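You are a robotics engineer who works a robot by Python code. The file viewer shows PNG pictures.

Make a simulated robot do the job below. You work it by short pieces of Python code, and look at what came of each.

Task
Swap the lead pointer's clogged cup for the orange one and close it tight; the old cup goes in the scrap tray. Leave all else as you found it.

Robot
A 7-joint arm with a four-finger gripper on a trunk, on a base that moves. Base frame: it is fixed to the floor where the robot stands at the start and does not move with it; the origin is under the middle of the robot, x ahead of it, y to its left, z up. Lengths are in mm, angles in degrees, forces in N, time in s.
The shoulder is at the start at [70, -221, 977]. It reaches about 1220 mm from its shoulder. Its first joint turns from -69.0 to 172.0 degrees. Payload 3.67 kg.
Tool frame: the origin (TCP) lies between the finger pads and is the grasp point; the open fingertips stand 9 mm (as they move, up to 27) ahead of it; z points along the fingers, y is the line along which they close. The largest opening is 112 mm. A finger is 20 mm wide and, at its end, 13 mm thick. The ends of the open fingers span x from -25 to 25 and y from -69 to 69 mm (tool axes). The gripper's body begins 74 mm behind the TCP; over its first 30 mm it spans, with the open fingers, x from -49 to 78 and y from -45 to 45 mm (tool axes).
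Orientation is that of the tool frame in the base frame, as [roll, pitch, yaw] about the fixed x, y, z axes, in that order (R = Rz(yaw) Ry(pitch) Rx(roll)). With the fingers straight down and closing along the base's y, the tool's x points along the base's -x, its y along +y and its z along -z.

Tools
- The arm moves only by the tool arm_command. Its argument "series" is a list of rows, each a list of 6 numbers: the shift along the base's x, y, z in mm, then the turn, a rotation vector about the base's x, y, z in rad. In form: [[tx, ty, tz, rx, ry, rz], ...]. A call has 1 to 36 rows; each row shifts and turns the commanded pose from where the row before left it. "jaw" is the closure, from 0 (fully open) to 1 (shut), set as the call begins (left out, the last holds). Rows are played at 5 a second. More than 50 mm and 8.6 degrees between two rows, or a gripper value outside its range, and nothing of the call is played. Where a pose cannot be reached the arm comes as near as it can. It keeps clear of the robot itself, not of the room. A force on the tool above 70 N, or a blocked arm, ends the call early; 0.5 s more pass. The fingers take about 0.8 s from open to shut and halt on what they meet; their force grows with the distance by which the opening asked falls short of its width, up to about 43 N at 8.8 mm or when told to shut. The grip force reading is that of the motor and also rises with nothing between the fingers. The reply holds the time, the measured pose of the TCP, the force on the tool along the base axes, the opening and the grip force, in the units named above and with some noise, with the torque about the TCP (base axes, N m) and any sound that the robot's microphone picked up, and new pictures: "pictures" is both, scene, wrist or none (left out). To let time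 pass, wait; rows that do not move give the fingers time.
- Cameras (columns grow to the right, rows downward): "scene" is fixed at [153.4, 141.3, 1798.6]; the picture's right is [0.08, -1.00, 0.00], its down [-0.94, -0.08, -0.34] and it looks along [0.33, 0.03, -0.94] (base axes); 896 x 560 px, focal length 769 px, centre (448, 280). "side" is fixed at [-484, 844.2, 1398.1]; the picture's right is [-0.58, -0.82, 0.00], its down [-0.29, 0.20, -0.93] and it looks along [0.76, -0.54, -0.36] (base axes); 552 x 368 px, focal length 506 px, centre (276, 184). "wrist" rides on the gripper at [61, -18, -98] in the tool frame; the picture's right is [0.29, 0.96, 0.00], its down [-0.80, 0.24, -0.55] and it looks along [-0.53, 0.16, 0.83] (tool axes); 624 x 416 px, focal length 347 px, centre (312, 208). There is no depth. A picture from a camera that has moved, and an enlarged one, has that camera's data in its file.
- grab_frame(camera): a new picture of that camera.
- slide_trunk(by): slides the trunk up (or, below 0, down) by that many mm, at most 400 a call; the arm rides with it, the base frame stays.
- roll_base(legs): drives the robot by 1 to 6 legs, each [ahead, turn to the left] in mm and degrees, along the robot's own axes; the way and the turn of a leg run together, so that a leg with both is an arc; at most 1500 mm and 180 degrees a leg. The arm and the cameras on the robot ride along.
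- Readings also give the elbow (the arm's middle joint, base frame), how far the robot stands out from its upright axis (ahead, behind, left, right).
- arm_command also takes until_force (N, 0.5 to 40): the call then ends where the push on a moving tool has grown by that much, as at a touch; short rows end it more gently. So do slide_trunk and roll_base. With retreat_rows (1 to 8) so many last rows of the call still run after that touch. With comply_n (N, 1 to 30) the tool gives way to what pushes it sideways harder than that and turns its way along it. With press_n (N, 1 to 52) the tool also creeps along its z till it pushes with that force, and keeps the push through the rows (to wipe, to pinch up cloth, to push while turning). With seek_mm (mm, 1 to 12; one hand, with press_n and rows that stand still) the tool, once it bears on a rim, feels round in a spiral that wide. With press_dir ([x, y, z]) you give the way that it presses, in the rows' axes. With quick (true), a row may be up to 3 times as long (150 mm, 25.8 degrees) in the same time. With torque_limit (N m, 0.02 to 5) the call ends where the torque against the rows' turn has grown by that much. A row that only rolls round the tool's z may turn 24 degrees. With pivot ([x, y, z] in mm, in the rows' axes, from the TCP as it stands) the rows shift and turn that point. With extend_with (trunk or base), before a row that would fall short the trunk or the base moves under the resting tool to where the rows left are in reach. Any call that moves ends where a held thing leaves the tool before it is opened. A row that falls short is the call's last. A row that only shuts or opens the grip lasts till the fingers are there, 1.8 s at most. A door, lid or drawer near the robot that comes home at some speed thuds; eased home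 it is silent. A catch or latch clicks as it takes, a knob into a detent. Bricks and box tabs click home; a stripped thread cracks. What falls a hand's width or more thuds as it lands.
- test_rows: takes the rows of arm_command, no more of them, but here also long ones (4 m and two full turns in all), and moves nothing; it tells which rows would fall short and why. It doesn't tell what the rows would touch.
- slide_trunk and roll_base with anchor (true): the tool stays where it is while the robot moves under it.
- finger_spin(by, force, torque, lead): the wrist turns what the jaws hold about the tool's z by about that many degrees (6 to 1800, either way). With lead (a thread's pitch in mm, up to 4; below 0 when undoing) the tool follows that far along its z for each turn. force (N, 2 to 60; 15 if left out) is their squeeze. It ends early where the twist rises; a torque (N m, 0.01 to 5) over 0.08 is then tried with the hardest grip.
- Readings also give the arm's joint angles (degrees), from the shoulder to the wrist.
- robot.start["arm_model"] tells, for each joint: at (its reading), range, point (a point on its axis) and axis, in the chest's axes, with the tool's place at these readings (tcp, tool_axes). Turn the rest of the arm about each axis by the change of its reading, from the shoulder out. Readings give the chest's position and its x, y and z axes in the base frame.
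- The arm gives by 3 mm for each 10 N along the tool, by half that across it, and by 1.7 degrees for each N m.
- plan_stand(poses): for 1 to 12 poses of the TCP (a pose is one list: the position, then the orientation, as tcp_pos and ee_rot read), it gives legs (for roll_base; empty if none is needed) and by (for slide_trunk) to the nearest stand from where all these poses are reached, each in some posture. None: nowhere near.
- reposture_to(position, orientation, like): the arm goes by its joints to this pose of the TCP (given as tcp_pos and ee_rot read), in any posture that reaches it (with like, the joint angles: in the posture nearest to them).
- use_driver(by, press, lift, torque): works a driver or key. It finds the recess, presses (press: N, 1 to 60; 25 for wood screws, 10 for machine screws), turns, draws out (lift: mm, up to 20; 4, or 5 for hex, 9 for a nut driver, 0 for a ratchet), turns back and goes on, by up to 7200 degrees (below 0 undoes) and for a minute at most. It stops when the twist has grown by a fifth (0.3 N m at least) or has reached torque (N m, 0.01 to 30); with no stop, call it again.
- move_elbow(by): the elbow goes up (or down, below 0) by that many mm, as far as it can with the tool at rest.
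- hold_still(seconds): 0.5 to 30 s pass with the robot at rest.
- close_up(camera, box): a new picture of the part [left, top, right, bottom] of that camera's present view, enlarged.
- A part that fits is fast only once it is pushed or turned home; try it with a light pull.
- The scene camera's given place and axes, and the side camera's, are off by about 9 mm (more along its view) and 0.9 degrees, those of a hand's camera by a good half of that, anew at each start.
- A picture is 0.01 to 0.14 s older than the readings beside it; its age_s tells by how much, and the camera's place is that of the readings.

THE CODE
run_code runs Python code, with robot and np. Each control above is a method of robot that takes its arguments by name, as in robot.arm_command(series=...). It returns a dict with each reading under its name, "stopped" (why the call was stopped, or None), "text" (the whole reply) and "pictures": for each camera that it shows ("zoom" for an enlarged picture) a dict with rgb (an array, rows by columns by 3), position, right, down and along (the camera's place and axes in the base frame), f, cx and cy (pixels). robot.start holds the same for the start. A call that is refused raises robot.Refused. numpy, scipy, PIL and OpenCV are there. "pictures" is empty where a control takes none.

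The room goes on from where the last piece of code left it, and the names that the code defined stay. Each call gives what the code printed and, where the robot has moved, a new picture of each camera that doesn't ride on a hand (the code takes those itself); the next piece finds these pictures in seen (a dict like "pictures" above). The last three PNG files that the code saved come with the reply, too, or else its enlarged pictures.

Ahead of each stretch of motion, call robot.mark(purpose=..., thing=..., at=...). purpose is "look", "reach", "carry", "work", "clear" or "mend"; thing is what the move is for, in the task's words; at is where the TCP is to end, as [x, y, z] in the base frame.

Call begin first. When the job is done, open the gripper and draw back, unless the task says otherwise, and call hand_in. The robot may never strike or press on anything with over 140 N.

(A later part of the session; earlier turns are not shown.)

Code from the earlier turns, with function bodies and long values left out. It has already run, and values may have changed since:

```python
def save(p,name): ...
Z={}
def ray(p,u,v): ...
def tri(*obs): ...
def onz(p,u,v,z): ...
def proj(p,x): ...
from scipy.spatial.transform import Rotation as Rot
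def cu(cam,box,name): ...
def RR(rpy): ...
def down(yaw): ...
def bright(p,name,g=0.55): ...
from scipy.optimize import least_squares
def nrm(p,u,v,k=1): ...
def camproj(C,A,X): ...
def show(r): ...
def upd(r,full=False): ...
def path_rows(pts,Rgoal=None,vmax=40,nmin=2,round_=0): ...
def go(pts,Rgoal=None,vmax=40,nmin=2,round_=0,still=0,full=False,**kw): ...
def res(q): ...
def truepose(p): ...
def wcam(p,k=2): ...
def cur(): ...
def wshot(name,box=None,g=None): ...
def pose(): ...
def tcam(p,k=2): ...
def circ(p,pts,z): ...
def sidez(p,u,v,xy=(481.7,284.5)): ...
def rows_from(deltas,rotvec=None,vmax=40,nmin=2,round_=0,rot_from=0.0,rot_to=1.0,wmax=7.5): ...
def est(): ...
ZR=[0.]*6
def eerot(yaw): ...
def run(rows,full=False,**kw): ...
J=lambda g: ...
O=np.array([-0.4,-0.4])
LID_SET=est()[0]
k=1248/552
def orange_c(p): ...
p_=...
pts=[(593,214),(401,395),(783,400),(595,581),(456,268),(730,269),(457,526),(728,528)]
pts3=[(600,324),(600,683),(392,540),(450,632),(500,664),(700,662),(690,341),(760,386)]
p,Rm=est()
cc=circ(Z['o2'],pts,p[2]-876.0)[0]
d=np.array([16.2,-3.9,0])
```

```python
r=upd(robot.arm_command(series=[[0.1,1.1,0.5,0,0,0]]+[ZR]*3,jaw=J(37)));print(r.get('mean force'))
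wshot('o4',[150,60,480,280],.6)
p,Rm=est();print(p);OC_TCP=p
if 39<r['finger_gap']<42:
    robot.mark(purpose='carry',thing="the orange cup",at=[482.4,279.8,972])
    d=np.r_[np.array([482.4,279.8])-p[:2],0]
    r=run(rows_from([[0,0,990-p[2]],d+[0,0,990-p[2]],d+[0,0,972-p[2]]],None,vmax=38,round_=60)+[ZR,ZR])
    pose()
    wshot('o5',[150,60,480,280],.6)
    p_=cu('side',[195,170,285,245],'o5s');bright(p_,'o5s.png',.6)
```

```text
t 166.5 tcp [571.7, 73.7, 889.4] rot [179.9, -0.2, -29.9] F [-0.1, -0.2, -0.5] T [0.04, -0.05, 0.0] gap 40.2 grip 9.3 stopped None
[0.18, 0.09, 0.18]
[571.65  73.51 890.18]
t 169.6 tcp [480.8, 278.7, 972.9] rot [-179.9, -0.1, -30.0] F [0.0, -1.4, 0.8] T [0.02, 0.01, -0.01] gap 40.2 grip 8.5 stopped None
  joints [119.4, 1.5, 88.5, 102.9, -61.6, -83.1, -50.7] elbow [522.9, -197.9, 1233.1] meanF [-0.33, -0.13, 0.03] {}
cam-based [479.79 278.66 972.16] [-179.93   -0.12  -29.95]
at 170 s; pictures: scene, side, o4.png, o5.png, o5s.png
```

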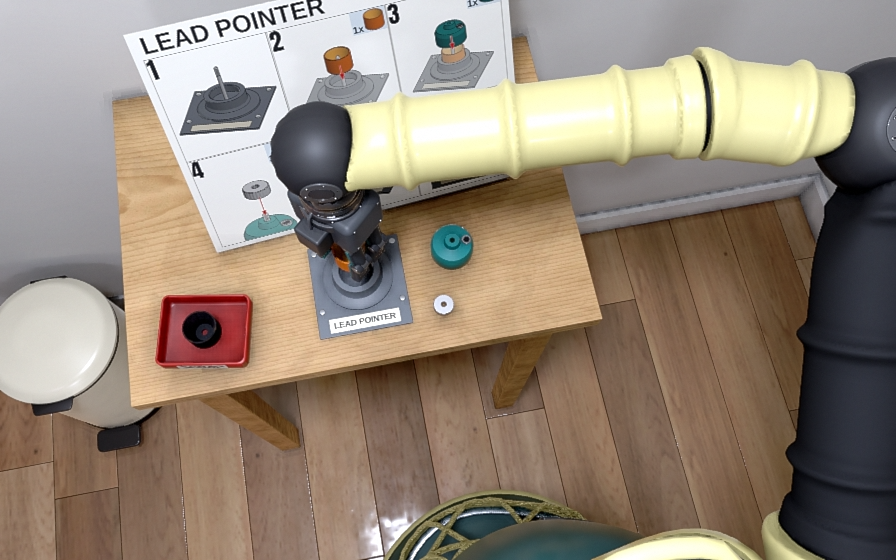

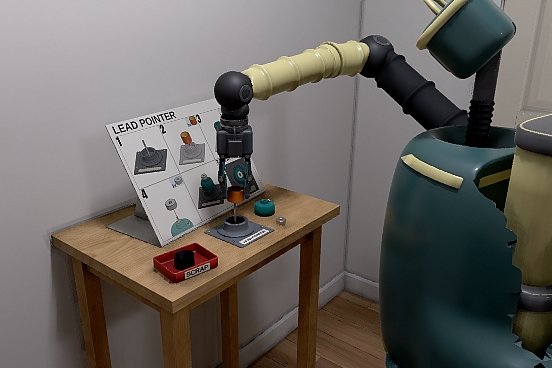

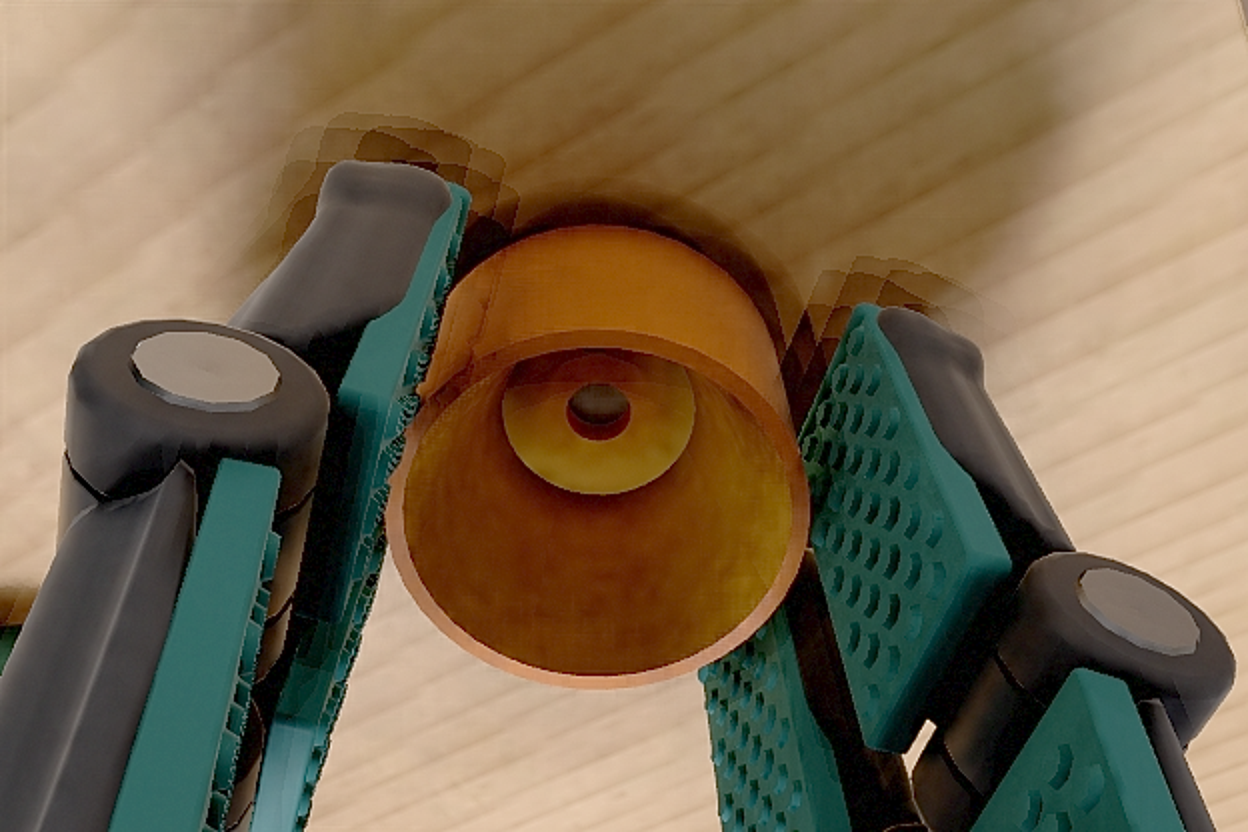

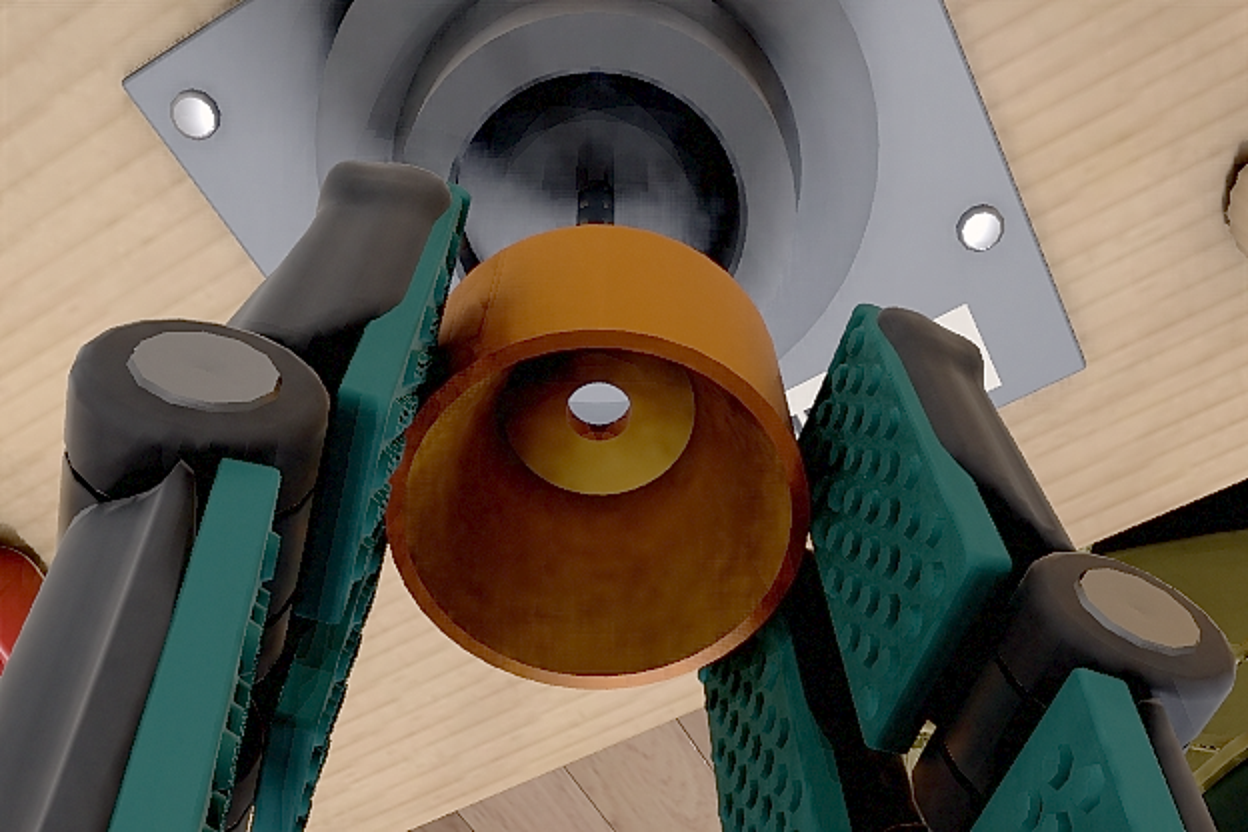

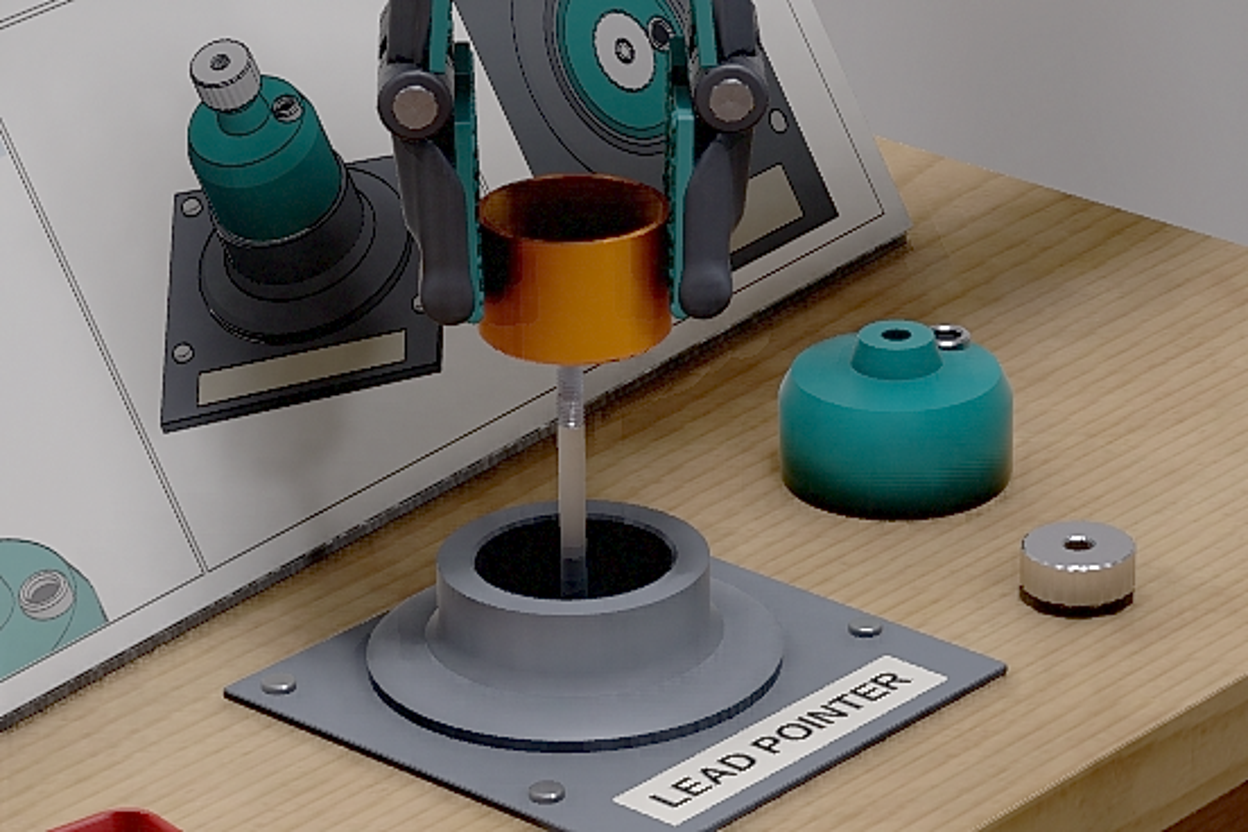

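```python
Tc=tcam(Z['c2'])
zr=906.8-854.0
M={'rL':onz(Tc,66,274,zr),'rR':onz(Tc,1108,414,zr),'rB':onz(Tc,435,716,zr),'cR':onz(Tc,1233,580,zr+1.8)}
tip=onz(Tc,591,720,906.8-922.4);holeold=onz(Tc,603,408,906.8-868)
print(M,'tip',tip,'hole',holeold,np.linalg.norm(M['rL']-M['rR']),np.linalg.norm(M['rB']-M['rR']))
Rref=truepose(Z['c2'])[1]
def locate(p,obs):
    T=tcam(p);Rrel=truepose(p)[1].inv()*Rref
    def f(q):
        Rz=Rot.from_rotvec([0,0,np.radians(q[3])])
        return np.r_[np.concatenate([proj(T,(Rz*Rrel).apply(M[k_])+q[:3])-np.array(v) for k_,v in obs.items()]),q[3]/.3]
    s=least_squares(f,[0,0,50,0]);Rz=Rot.from_rotvec([0,0,np.radians(s.x[3])])
    print('fit',s.x,'res',np.abs(s.fun).max())
    return lambda X:(Rz*Rrel).apply(X)+s.x[:3]
axis_tip=np.array([tip[0],tip[1],tip[2]])
f3=locate(Z['c3'],{'rL':(207,124),'rR':(977,234),'cR':(1081,370)});print('c3 tip',f3(tip),'old hole',onz(tcam(Z['c3']),602,408,38.8))
f5=locate(Z['o5'],{'rL':(195,114),'rR':(981,228),'cR':(1085,367)});print('o5 tip',f5(tip),'new hole',onz(tcam(Z['o5']),599,411,38.5))
p_=cu('side',[218,185,254,209],'o5z');bright(p_,'o5z.png',.6)
```

```text
{'rL': array([ -7.49, -64.25,  52.8 ]), 'rR': array([ 9.87, 66.6 , 52.8 ]), 'rB': array([-64.79,  -6.91,  52.8 ]), 'cR': array([-10.26,  98.51,  54.6 ])} tip [ -0.64  -1.07 -15.6 ] hole [-0.14  0.61 38.8 ] 131.9976903690306 104.77236791381989
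fit [-2.31  0.8  69.94 -0.39] res 1.8494742715552093
c3 tip [-2.98 -0.28 54.35] old hole [-0.17  0.5  38.8 ]
fit [ 0.12 -0.26 66.3  -0.4 ] res 1.9022462340529955
o5 tip [-0.51 -1.28 50.69] new hole [-0.49  0.22 38.5 ]
at 170 s; pictures: o5z.png
```

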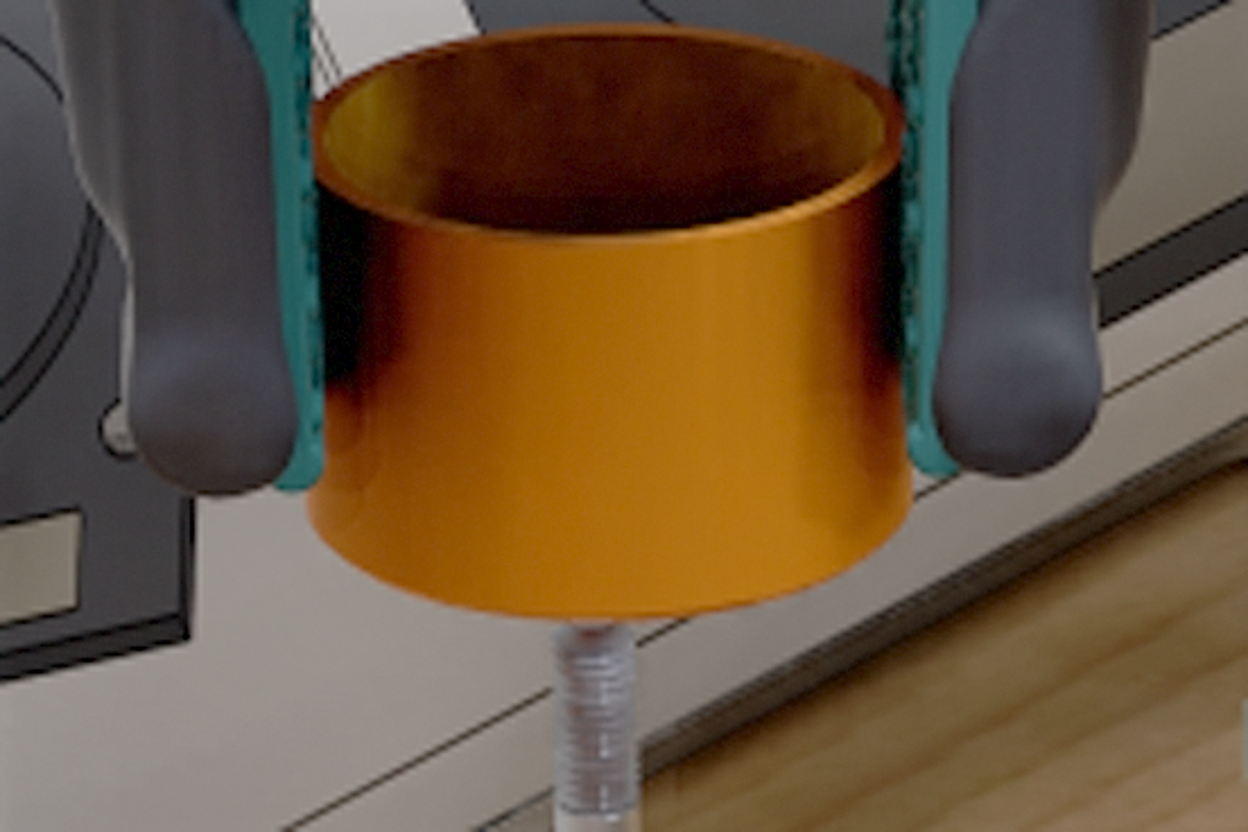

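```python
robot.mark(purpose='carry',thing="the orange cup",at=[482.2,280,906.7])
r=run([[0.7,0.5,-3,0,0,0],[0.47,0.33,-3.3,0,0,0],ZR,ZR])
pose()
wshot('o6',[150,60,480,280],.6)
wshot('o6z',[255,130,363,202],.6)
p_=cu('side',[218,185,254,209],'o6s');bright(p_,'o6s.png',.6)
```

```text
t 170.5 tcp [481.2, 280.7, 964.7] rot [-179.9, -0.1, -30.0] F [-0.9, 0.0, -0.4] T [0.0, 0.03, -0.02] gap 40.2 grip 9.1 stopped None
  joints [119.1, 1.3, 88.0, 102.9, -61.9, -82.6, -50.8] elbow [522.1, -194.8, 1232.7] meanF [-0.64, -0.23, -0.76] {}
cam-based [481.9  280.15 964.97] [-179.95   -0.01  -29.88]
at 171 s; pictures: scene, side, o6.png, o6z.png, o6s.png
```

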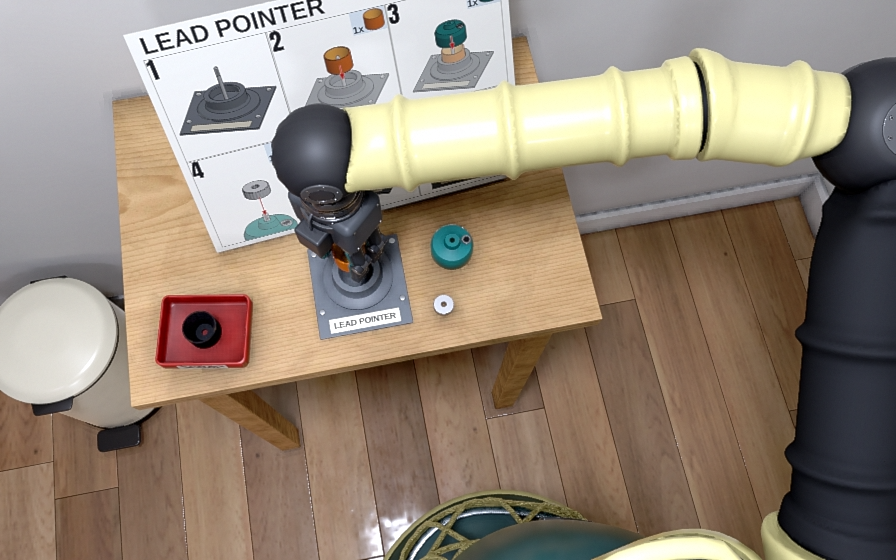

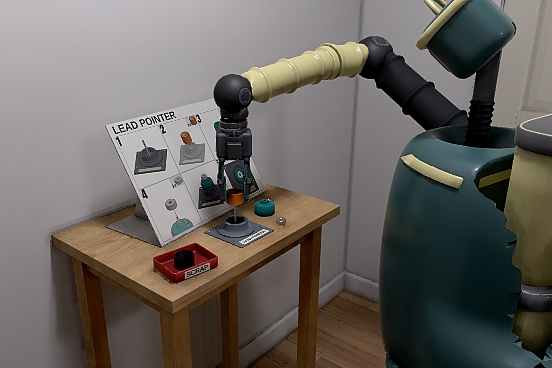

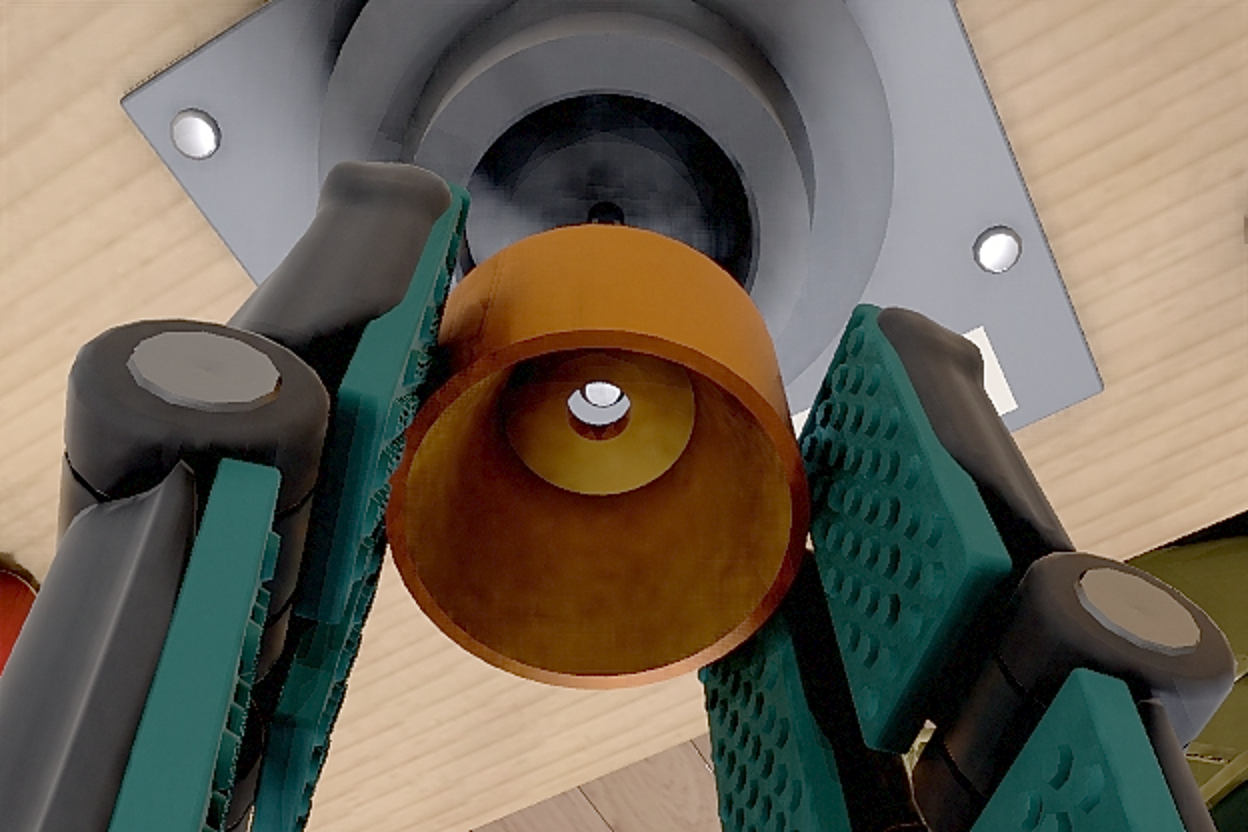

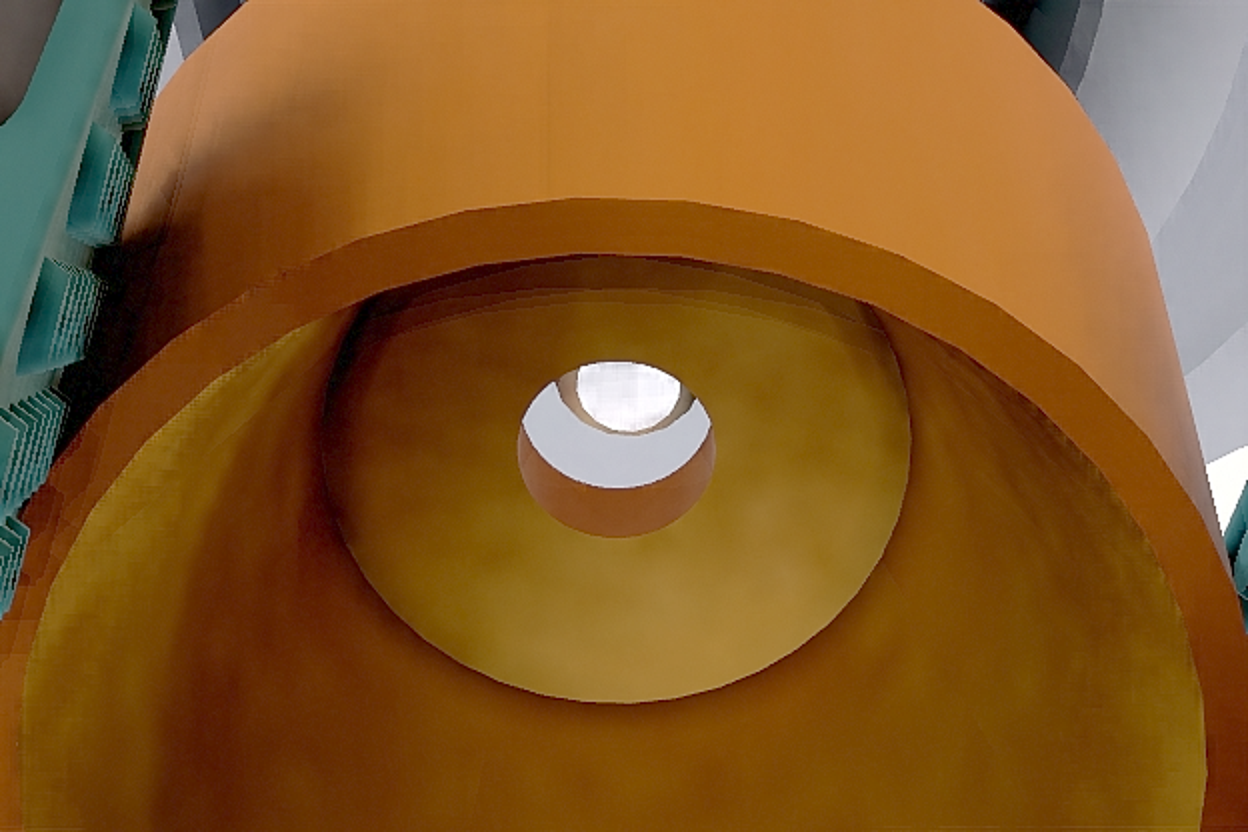

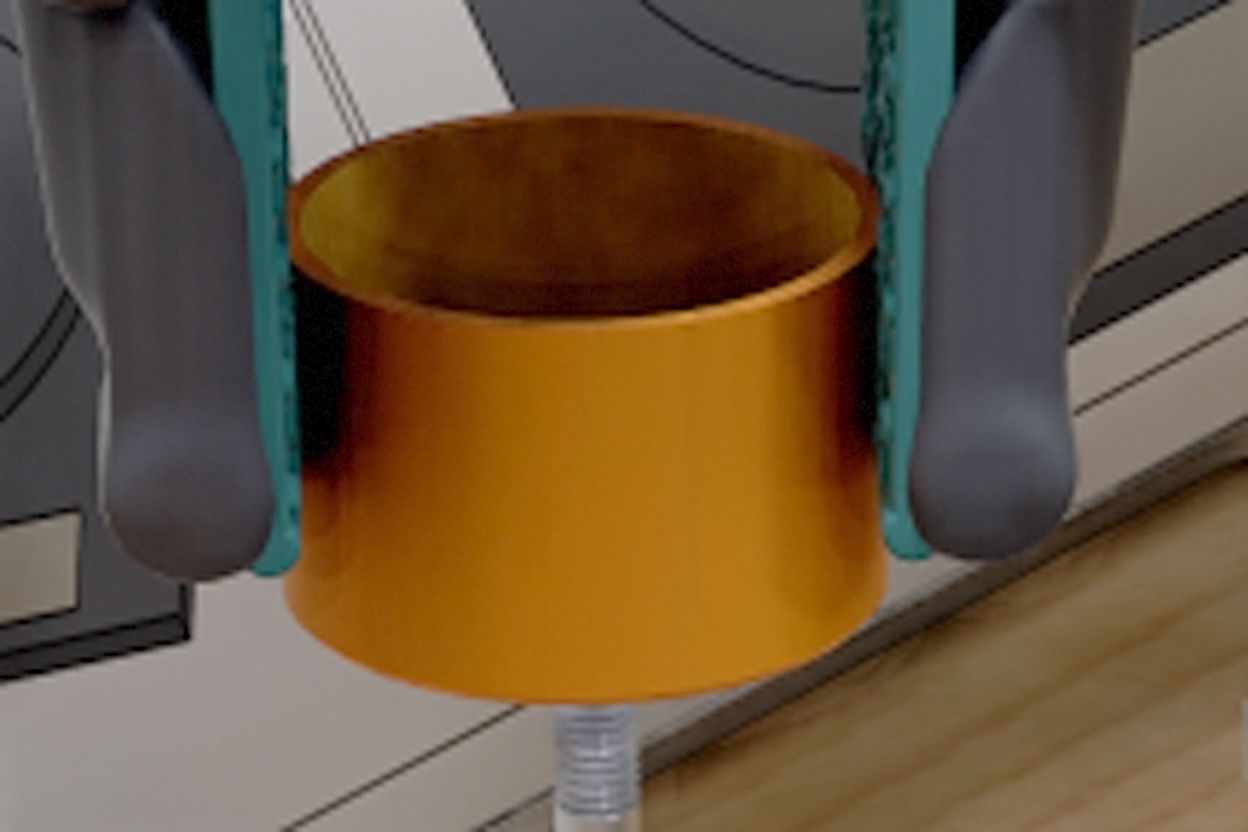

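```python
rows=[[-0.2,-0.35,-1,0,0,0]]+[[0,0,-z,0,0,0] for z in [2,2,3,5,10,10,10,4,3,2,2,1.5,1,1,1,1,1,1]]
r=run(rows,until_force=4,full=True)
pose()
wshot('o7',[150,60,480,280],.6)
p_=cu('side',[200,180,275,240],'o7s');bright(p_,'o7s.png',.6)
```

```text
clock: 174.0
tcp_pos: [481.9, 279.8, 914.6]
ee_rot: [-180.0, -0.1, -30.0]
wrist_force: [-0.8, 0.0, 0.1]
ft_torque: [-0.04, 0.02, 0.02]
finger_gap: 40.2
grip_force: 8.9
joint angles: [116.7, 0.9, 85.1, 104.9, -65.1, -79.5, -49.5]
elbow: [537.1, -193.8, 1210.5]
joints allow a turn about the tool's z of: [220.0, -130.0]
trunk travel left (down, up): [-426.0, 414.0]
robot x, y, heading: [0.5, -0.5, -0.0]
stands out: [623.0, 280.0, 329.0, 300.0]
chest position: [0.6, -0.7, 977.9]
chest axes: [[1.0, 0.0, -0.0002], [0.0, 1.0, 0.0001], [0.0002, -0.0001, 1.0]]
stopped in row 12: the force on the tool changed by as much as was asked; the commanded pose now lies on the row's line, as far along as the tool got
cam-based [482.92 280.25 915.68] [-179.96   -0.1   -29.88]
at 174 s; pictures: scene, side, o7.png, o7s.png
```

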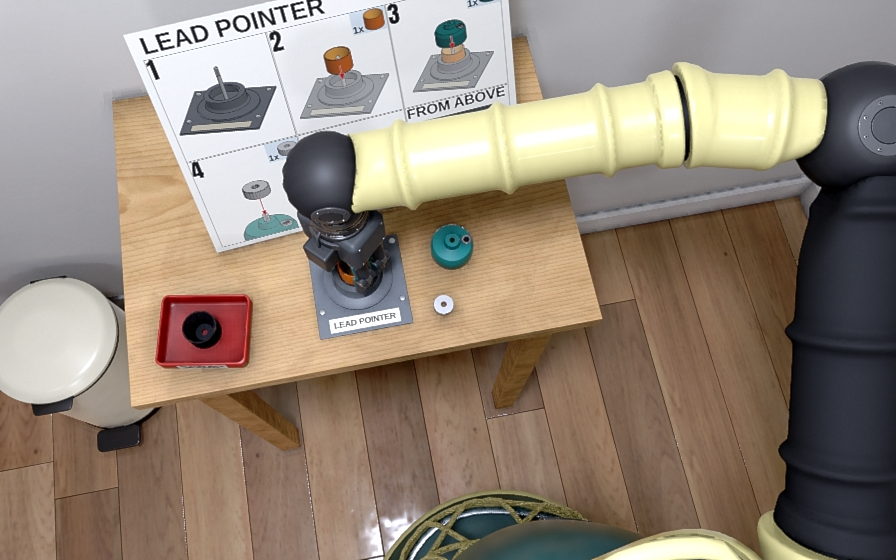

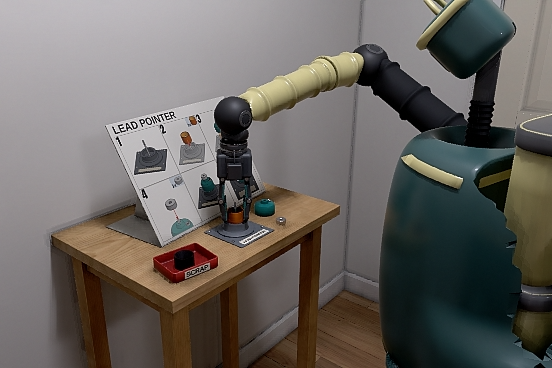

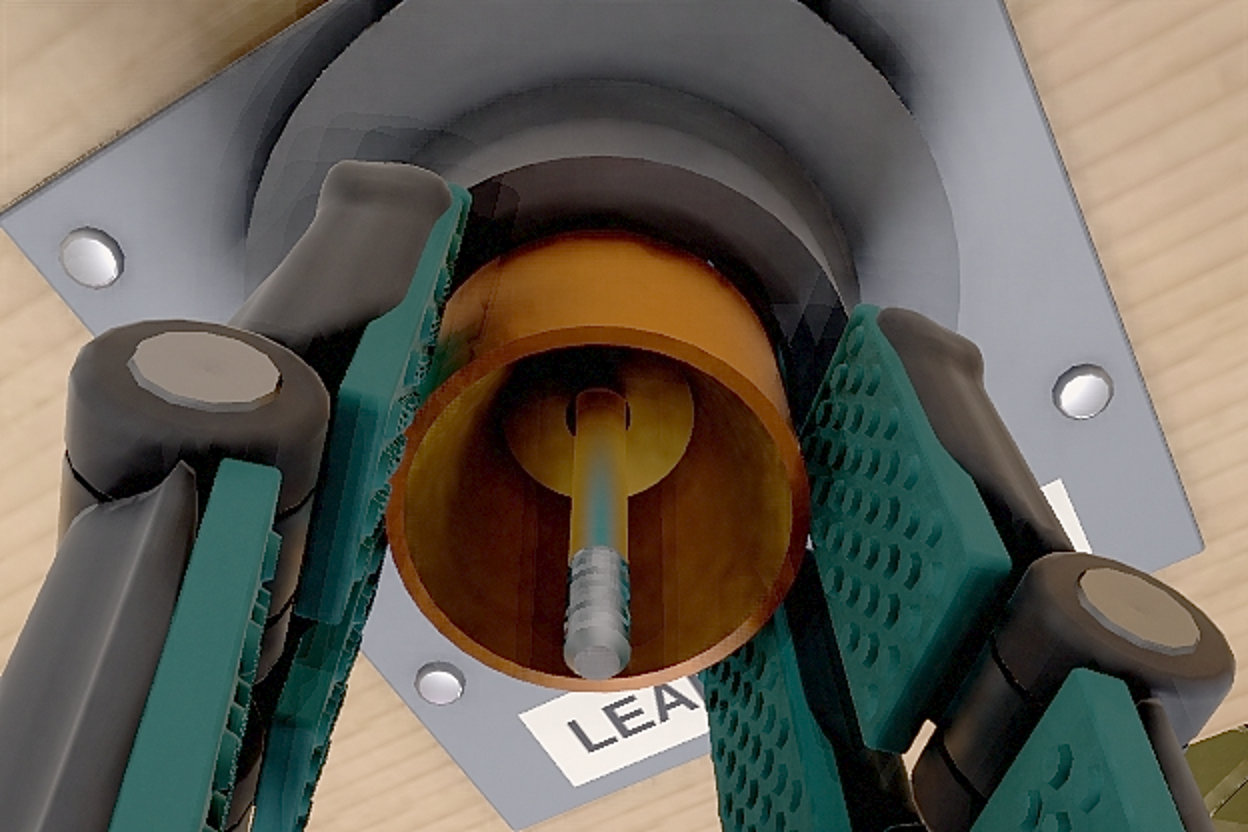

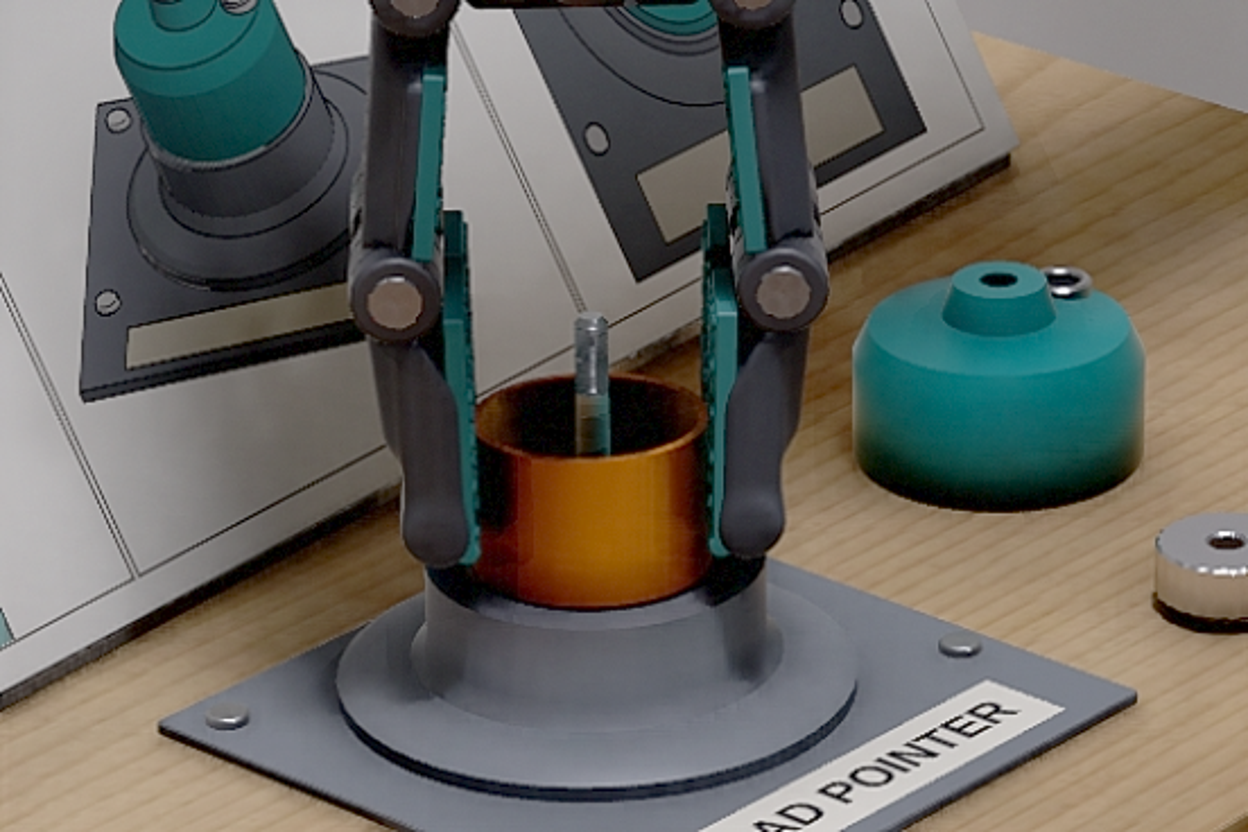

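```python
f7=locate(Z['o7'],{'rL':(92,257),'rR':(1083,391),'rB':(440,683),'cR':(1204,549)})
print('tip',f7(tip),onz(tcam(Z['o7']),597,661,f7(tip)[2]))
print('seat-ref hole in tool',f7(holeold))
pts=[(600,326),(600,692),(387,515),(809,512),(450,641),(740,647),(462,378),(735,372)]
for z in (12.5,13.5): print(z,circ(Z['o7'],pts,z))
pts=[(600,330),(600,689),(387,515),(809,512),(450,638),(740,645),(462,381),(735,376)]
for z in (12.5,13.5): print('before',z,circ(Z['o6'],pts,z))
r=robot.hold_still(seconds=0.6);print(r['mean force'],r['ft_torque'])
wshot('o7z',[235,95,385,195],.45);
```

```text
fit [-1.39  0.54  9.4  -0.28] res 1.4157574072676198
tip [-2.02 -0.48 -6.21] [-1.79 -0.12 -6.21]
seat-ref hole in tool [-1.55  1.03 48.2 ]
12.5 (array([ 0.2 , -0.19]), np.float64(42.79718497891277), np.float64(0.5682714095150061))
13.5 (array([-0.43,  0.  ]), np.float64(43.186313300618394), np.float64(0.5734383498164952))
before 12.5 (array([ 0.2 , -0.19]), np.float64(42.32662993347252), np.float64(0.404976073607596))
before 13.5 (array([-0.43,  0.  ]), np.float64(42.71147978931192), np.float64(0.40865827046077285))
[-0.65, -1.06, 0.18] [-0.08, 0.05, -0.01]
at 175 s; pictures: scene, side, o7z.png
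```

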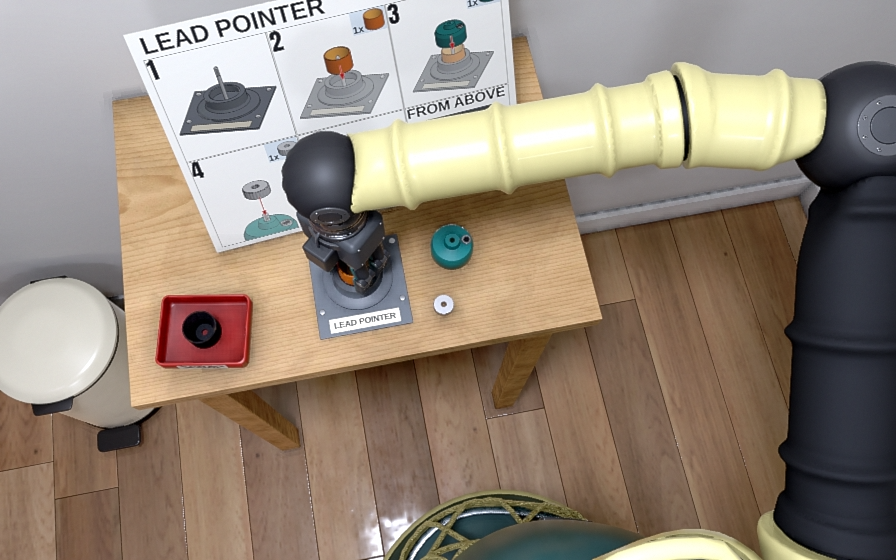

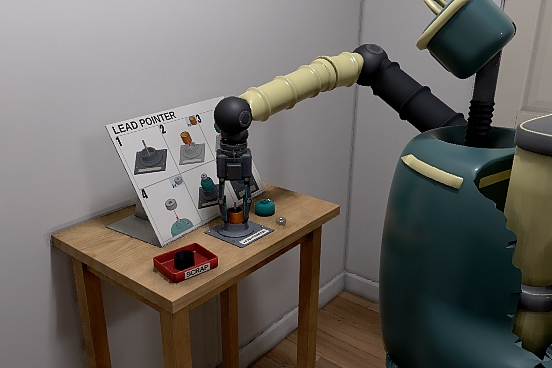

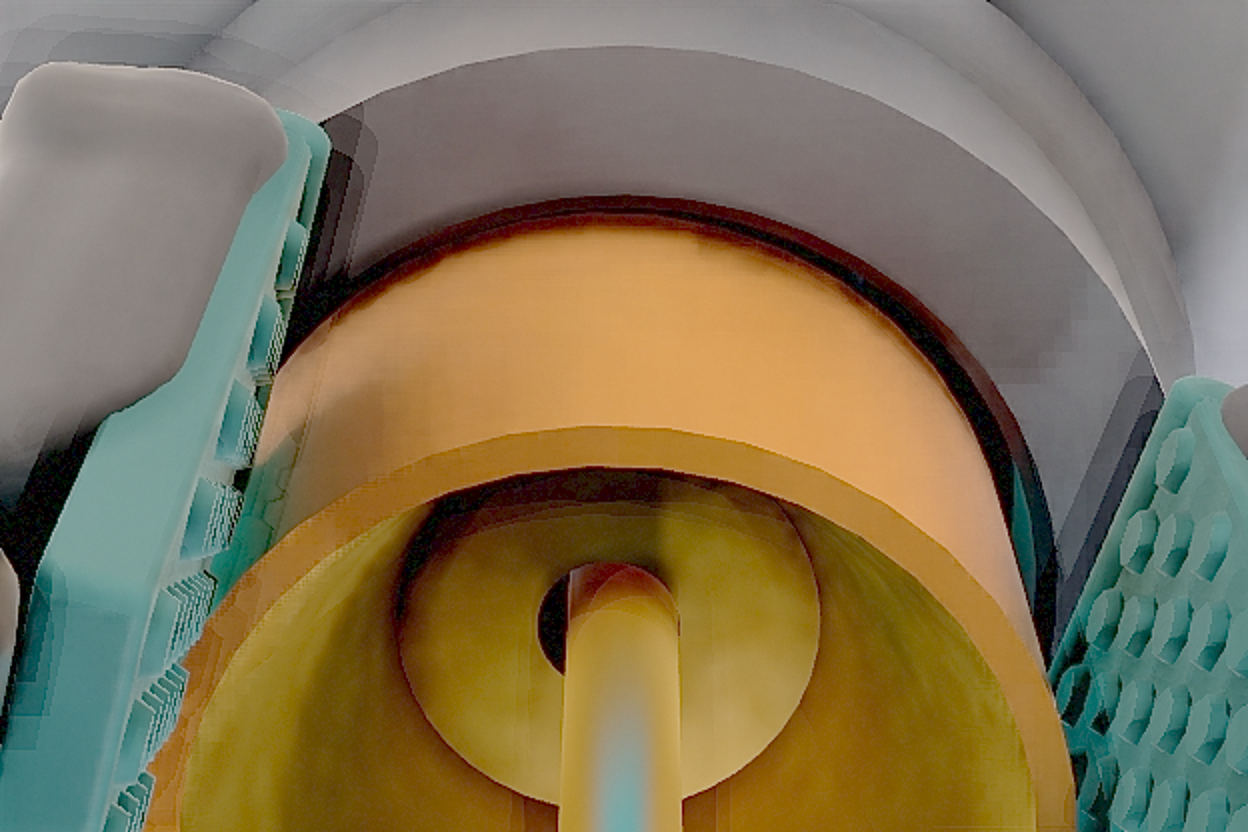

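```python
rows=[[-1.1,-0.5,0,0,0,0]]+[[0,0,-z,0,0,0] for z in [1,1.5,2,2,1.5,1,1,1,1]]
r=run(rows,until_force=5)
pose()
wshot('o8',[150,60,480,280],.6)
p_=cu('side',[200,180,275,240],'o8s');bright(p_,'o8s.png',.6)
```

```text
t 177.4 tcp [481.1, 280.6, 906.2] rot [-179.8, -0.1, -30.0] F [0.5, 0.5, 0.0] T [0.03, 0.0, 0.01] gap 39.6 grip 8.0 stopped stopped in row 10: the force on the tool changed by as much as was asked; the commanded pose now lies on the row's line, as far along as the tool got
  joints [116.6, 0.7, 84.3, 105.5, -65.6, -78.5, -49.1] elbow [538.6, -189.9, 1207.1] meanF None {}
cam-based [480.36 280.06 906.48] [-179.89   -0.09  -29.87]
at 177 s; pictures: scene, side, o8.png, o8s.png
```

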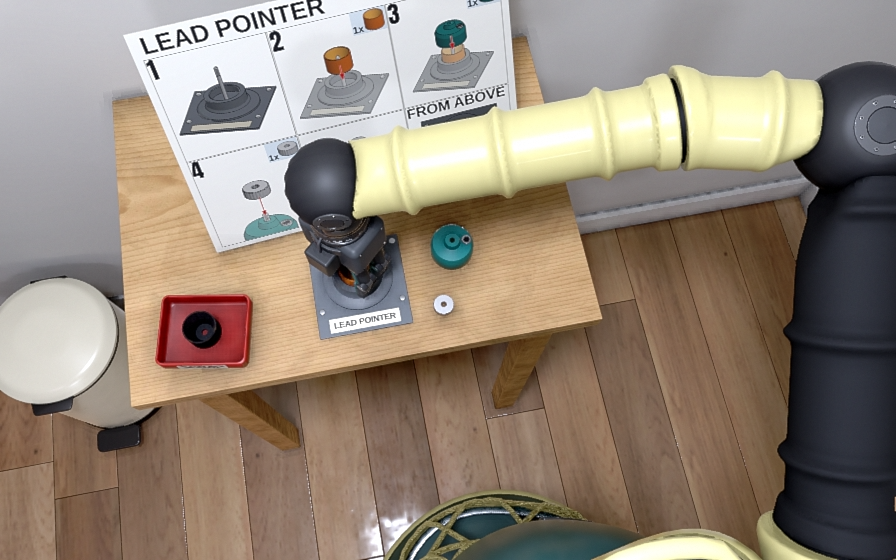

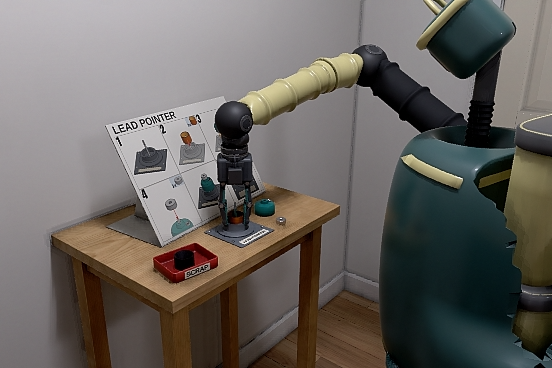

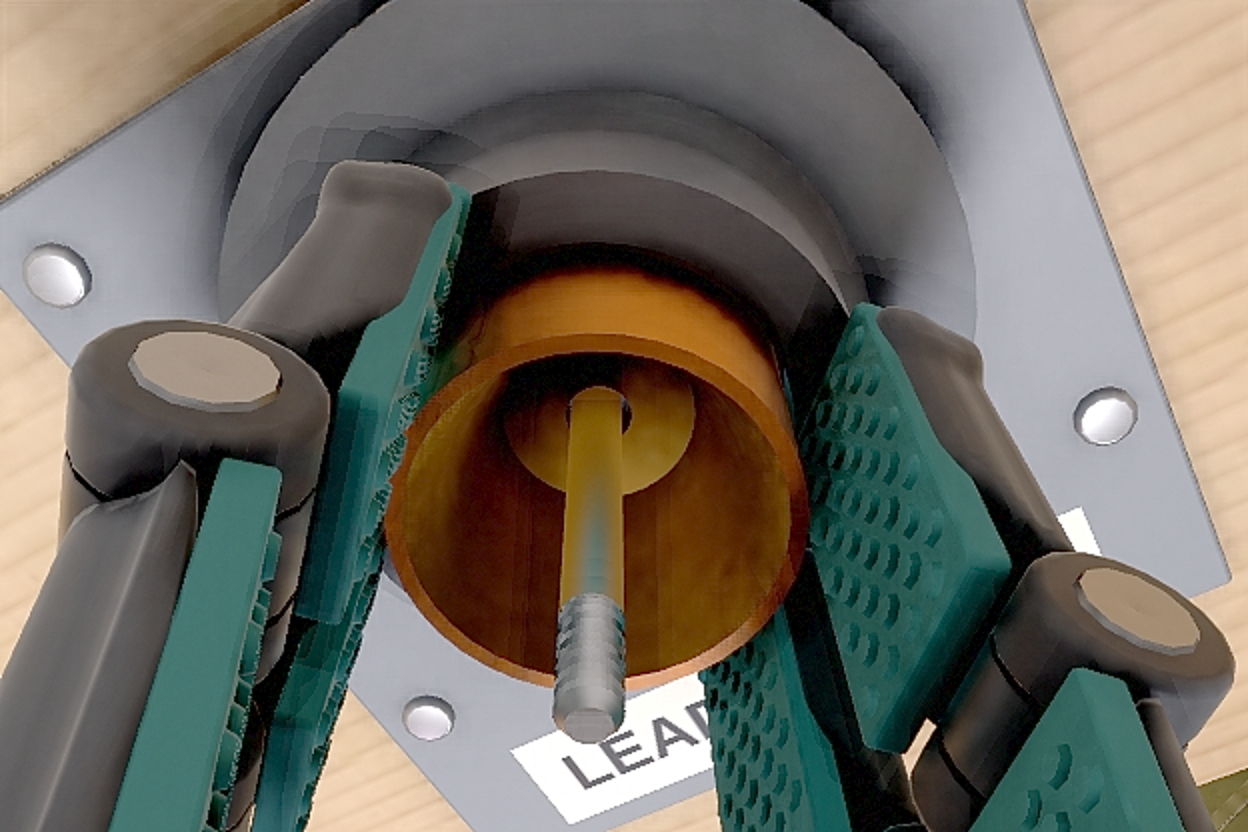

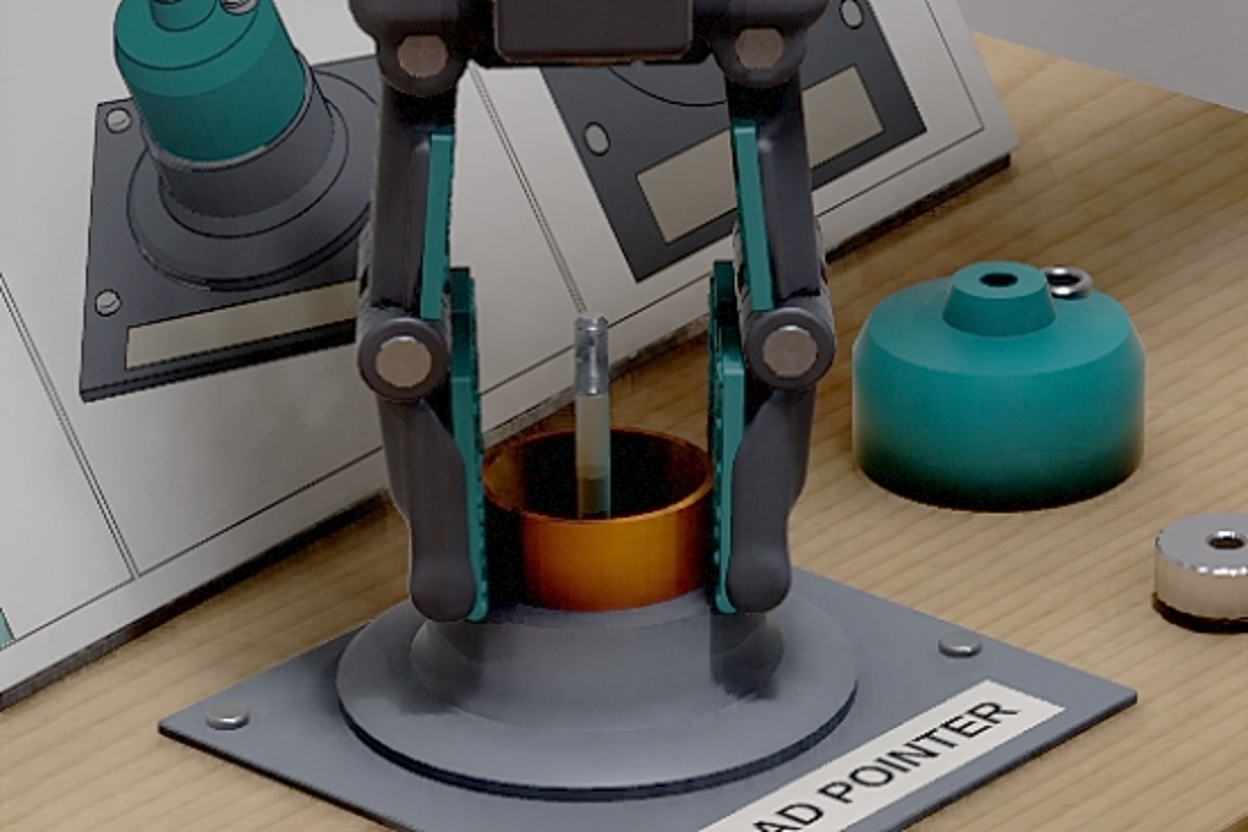

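```python
p0_=est()[0]
robot.mark(purpose='clear',thing="the orange cup",at=[481,280,960])
r=upd(robot.arm_command(series=[ZR],jaw=J(68)))
p,Rm=est();p=(p+p0_)/2
robot.mark(purpose='reach',thing="the green lid",at=[530.5,161.1,912])
d=np.r_[LID_SET[:2]-p[:2],0]
r=run(rows_from([[0,0,975-p[2]],d+[0,0,975-p[2]],d+[0,0,915-p[2]]],None,vmax=35,round_=35)+[ZR])
pose()
wshot('m1',[150,20,480,240],.6)
cu('scene',[325,238,389,298],'newcup_scene')
p_=cu('side',[215,175,320,245],'m1s');bright(p_,'m1s.png',.6)
```

```text
t 177.9 tcp [481.2, 280.6, 906.0] rot [-179.8, 0.0, -30.0] F [-0.9, -0.8, -0.4] T [-0.02, 0.0, 0.0] gap 68.2 grip 0.0 stopped None
t 180.3 tcp [531.4, 161.4, 914.4] rot [-179.8, -0.1, -30.0] F [-1.7, -0.8, -0.2] T [0.02, -0.02, 0.03] gap 68.2 grip 0.1 stopped None
  joints [115.7, 14.5, 83.2, 112.3, -67.0, -80.9, -55.6] elbow [533.7, -319.8, 1200.3] meanF None {}
cam-based [531.48 160.73 914.09] [179.99  -0.11 -29.84]
at 180 s; pictures: scene, side, m1.png, newcup_scene.png, m1s.png
```

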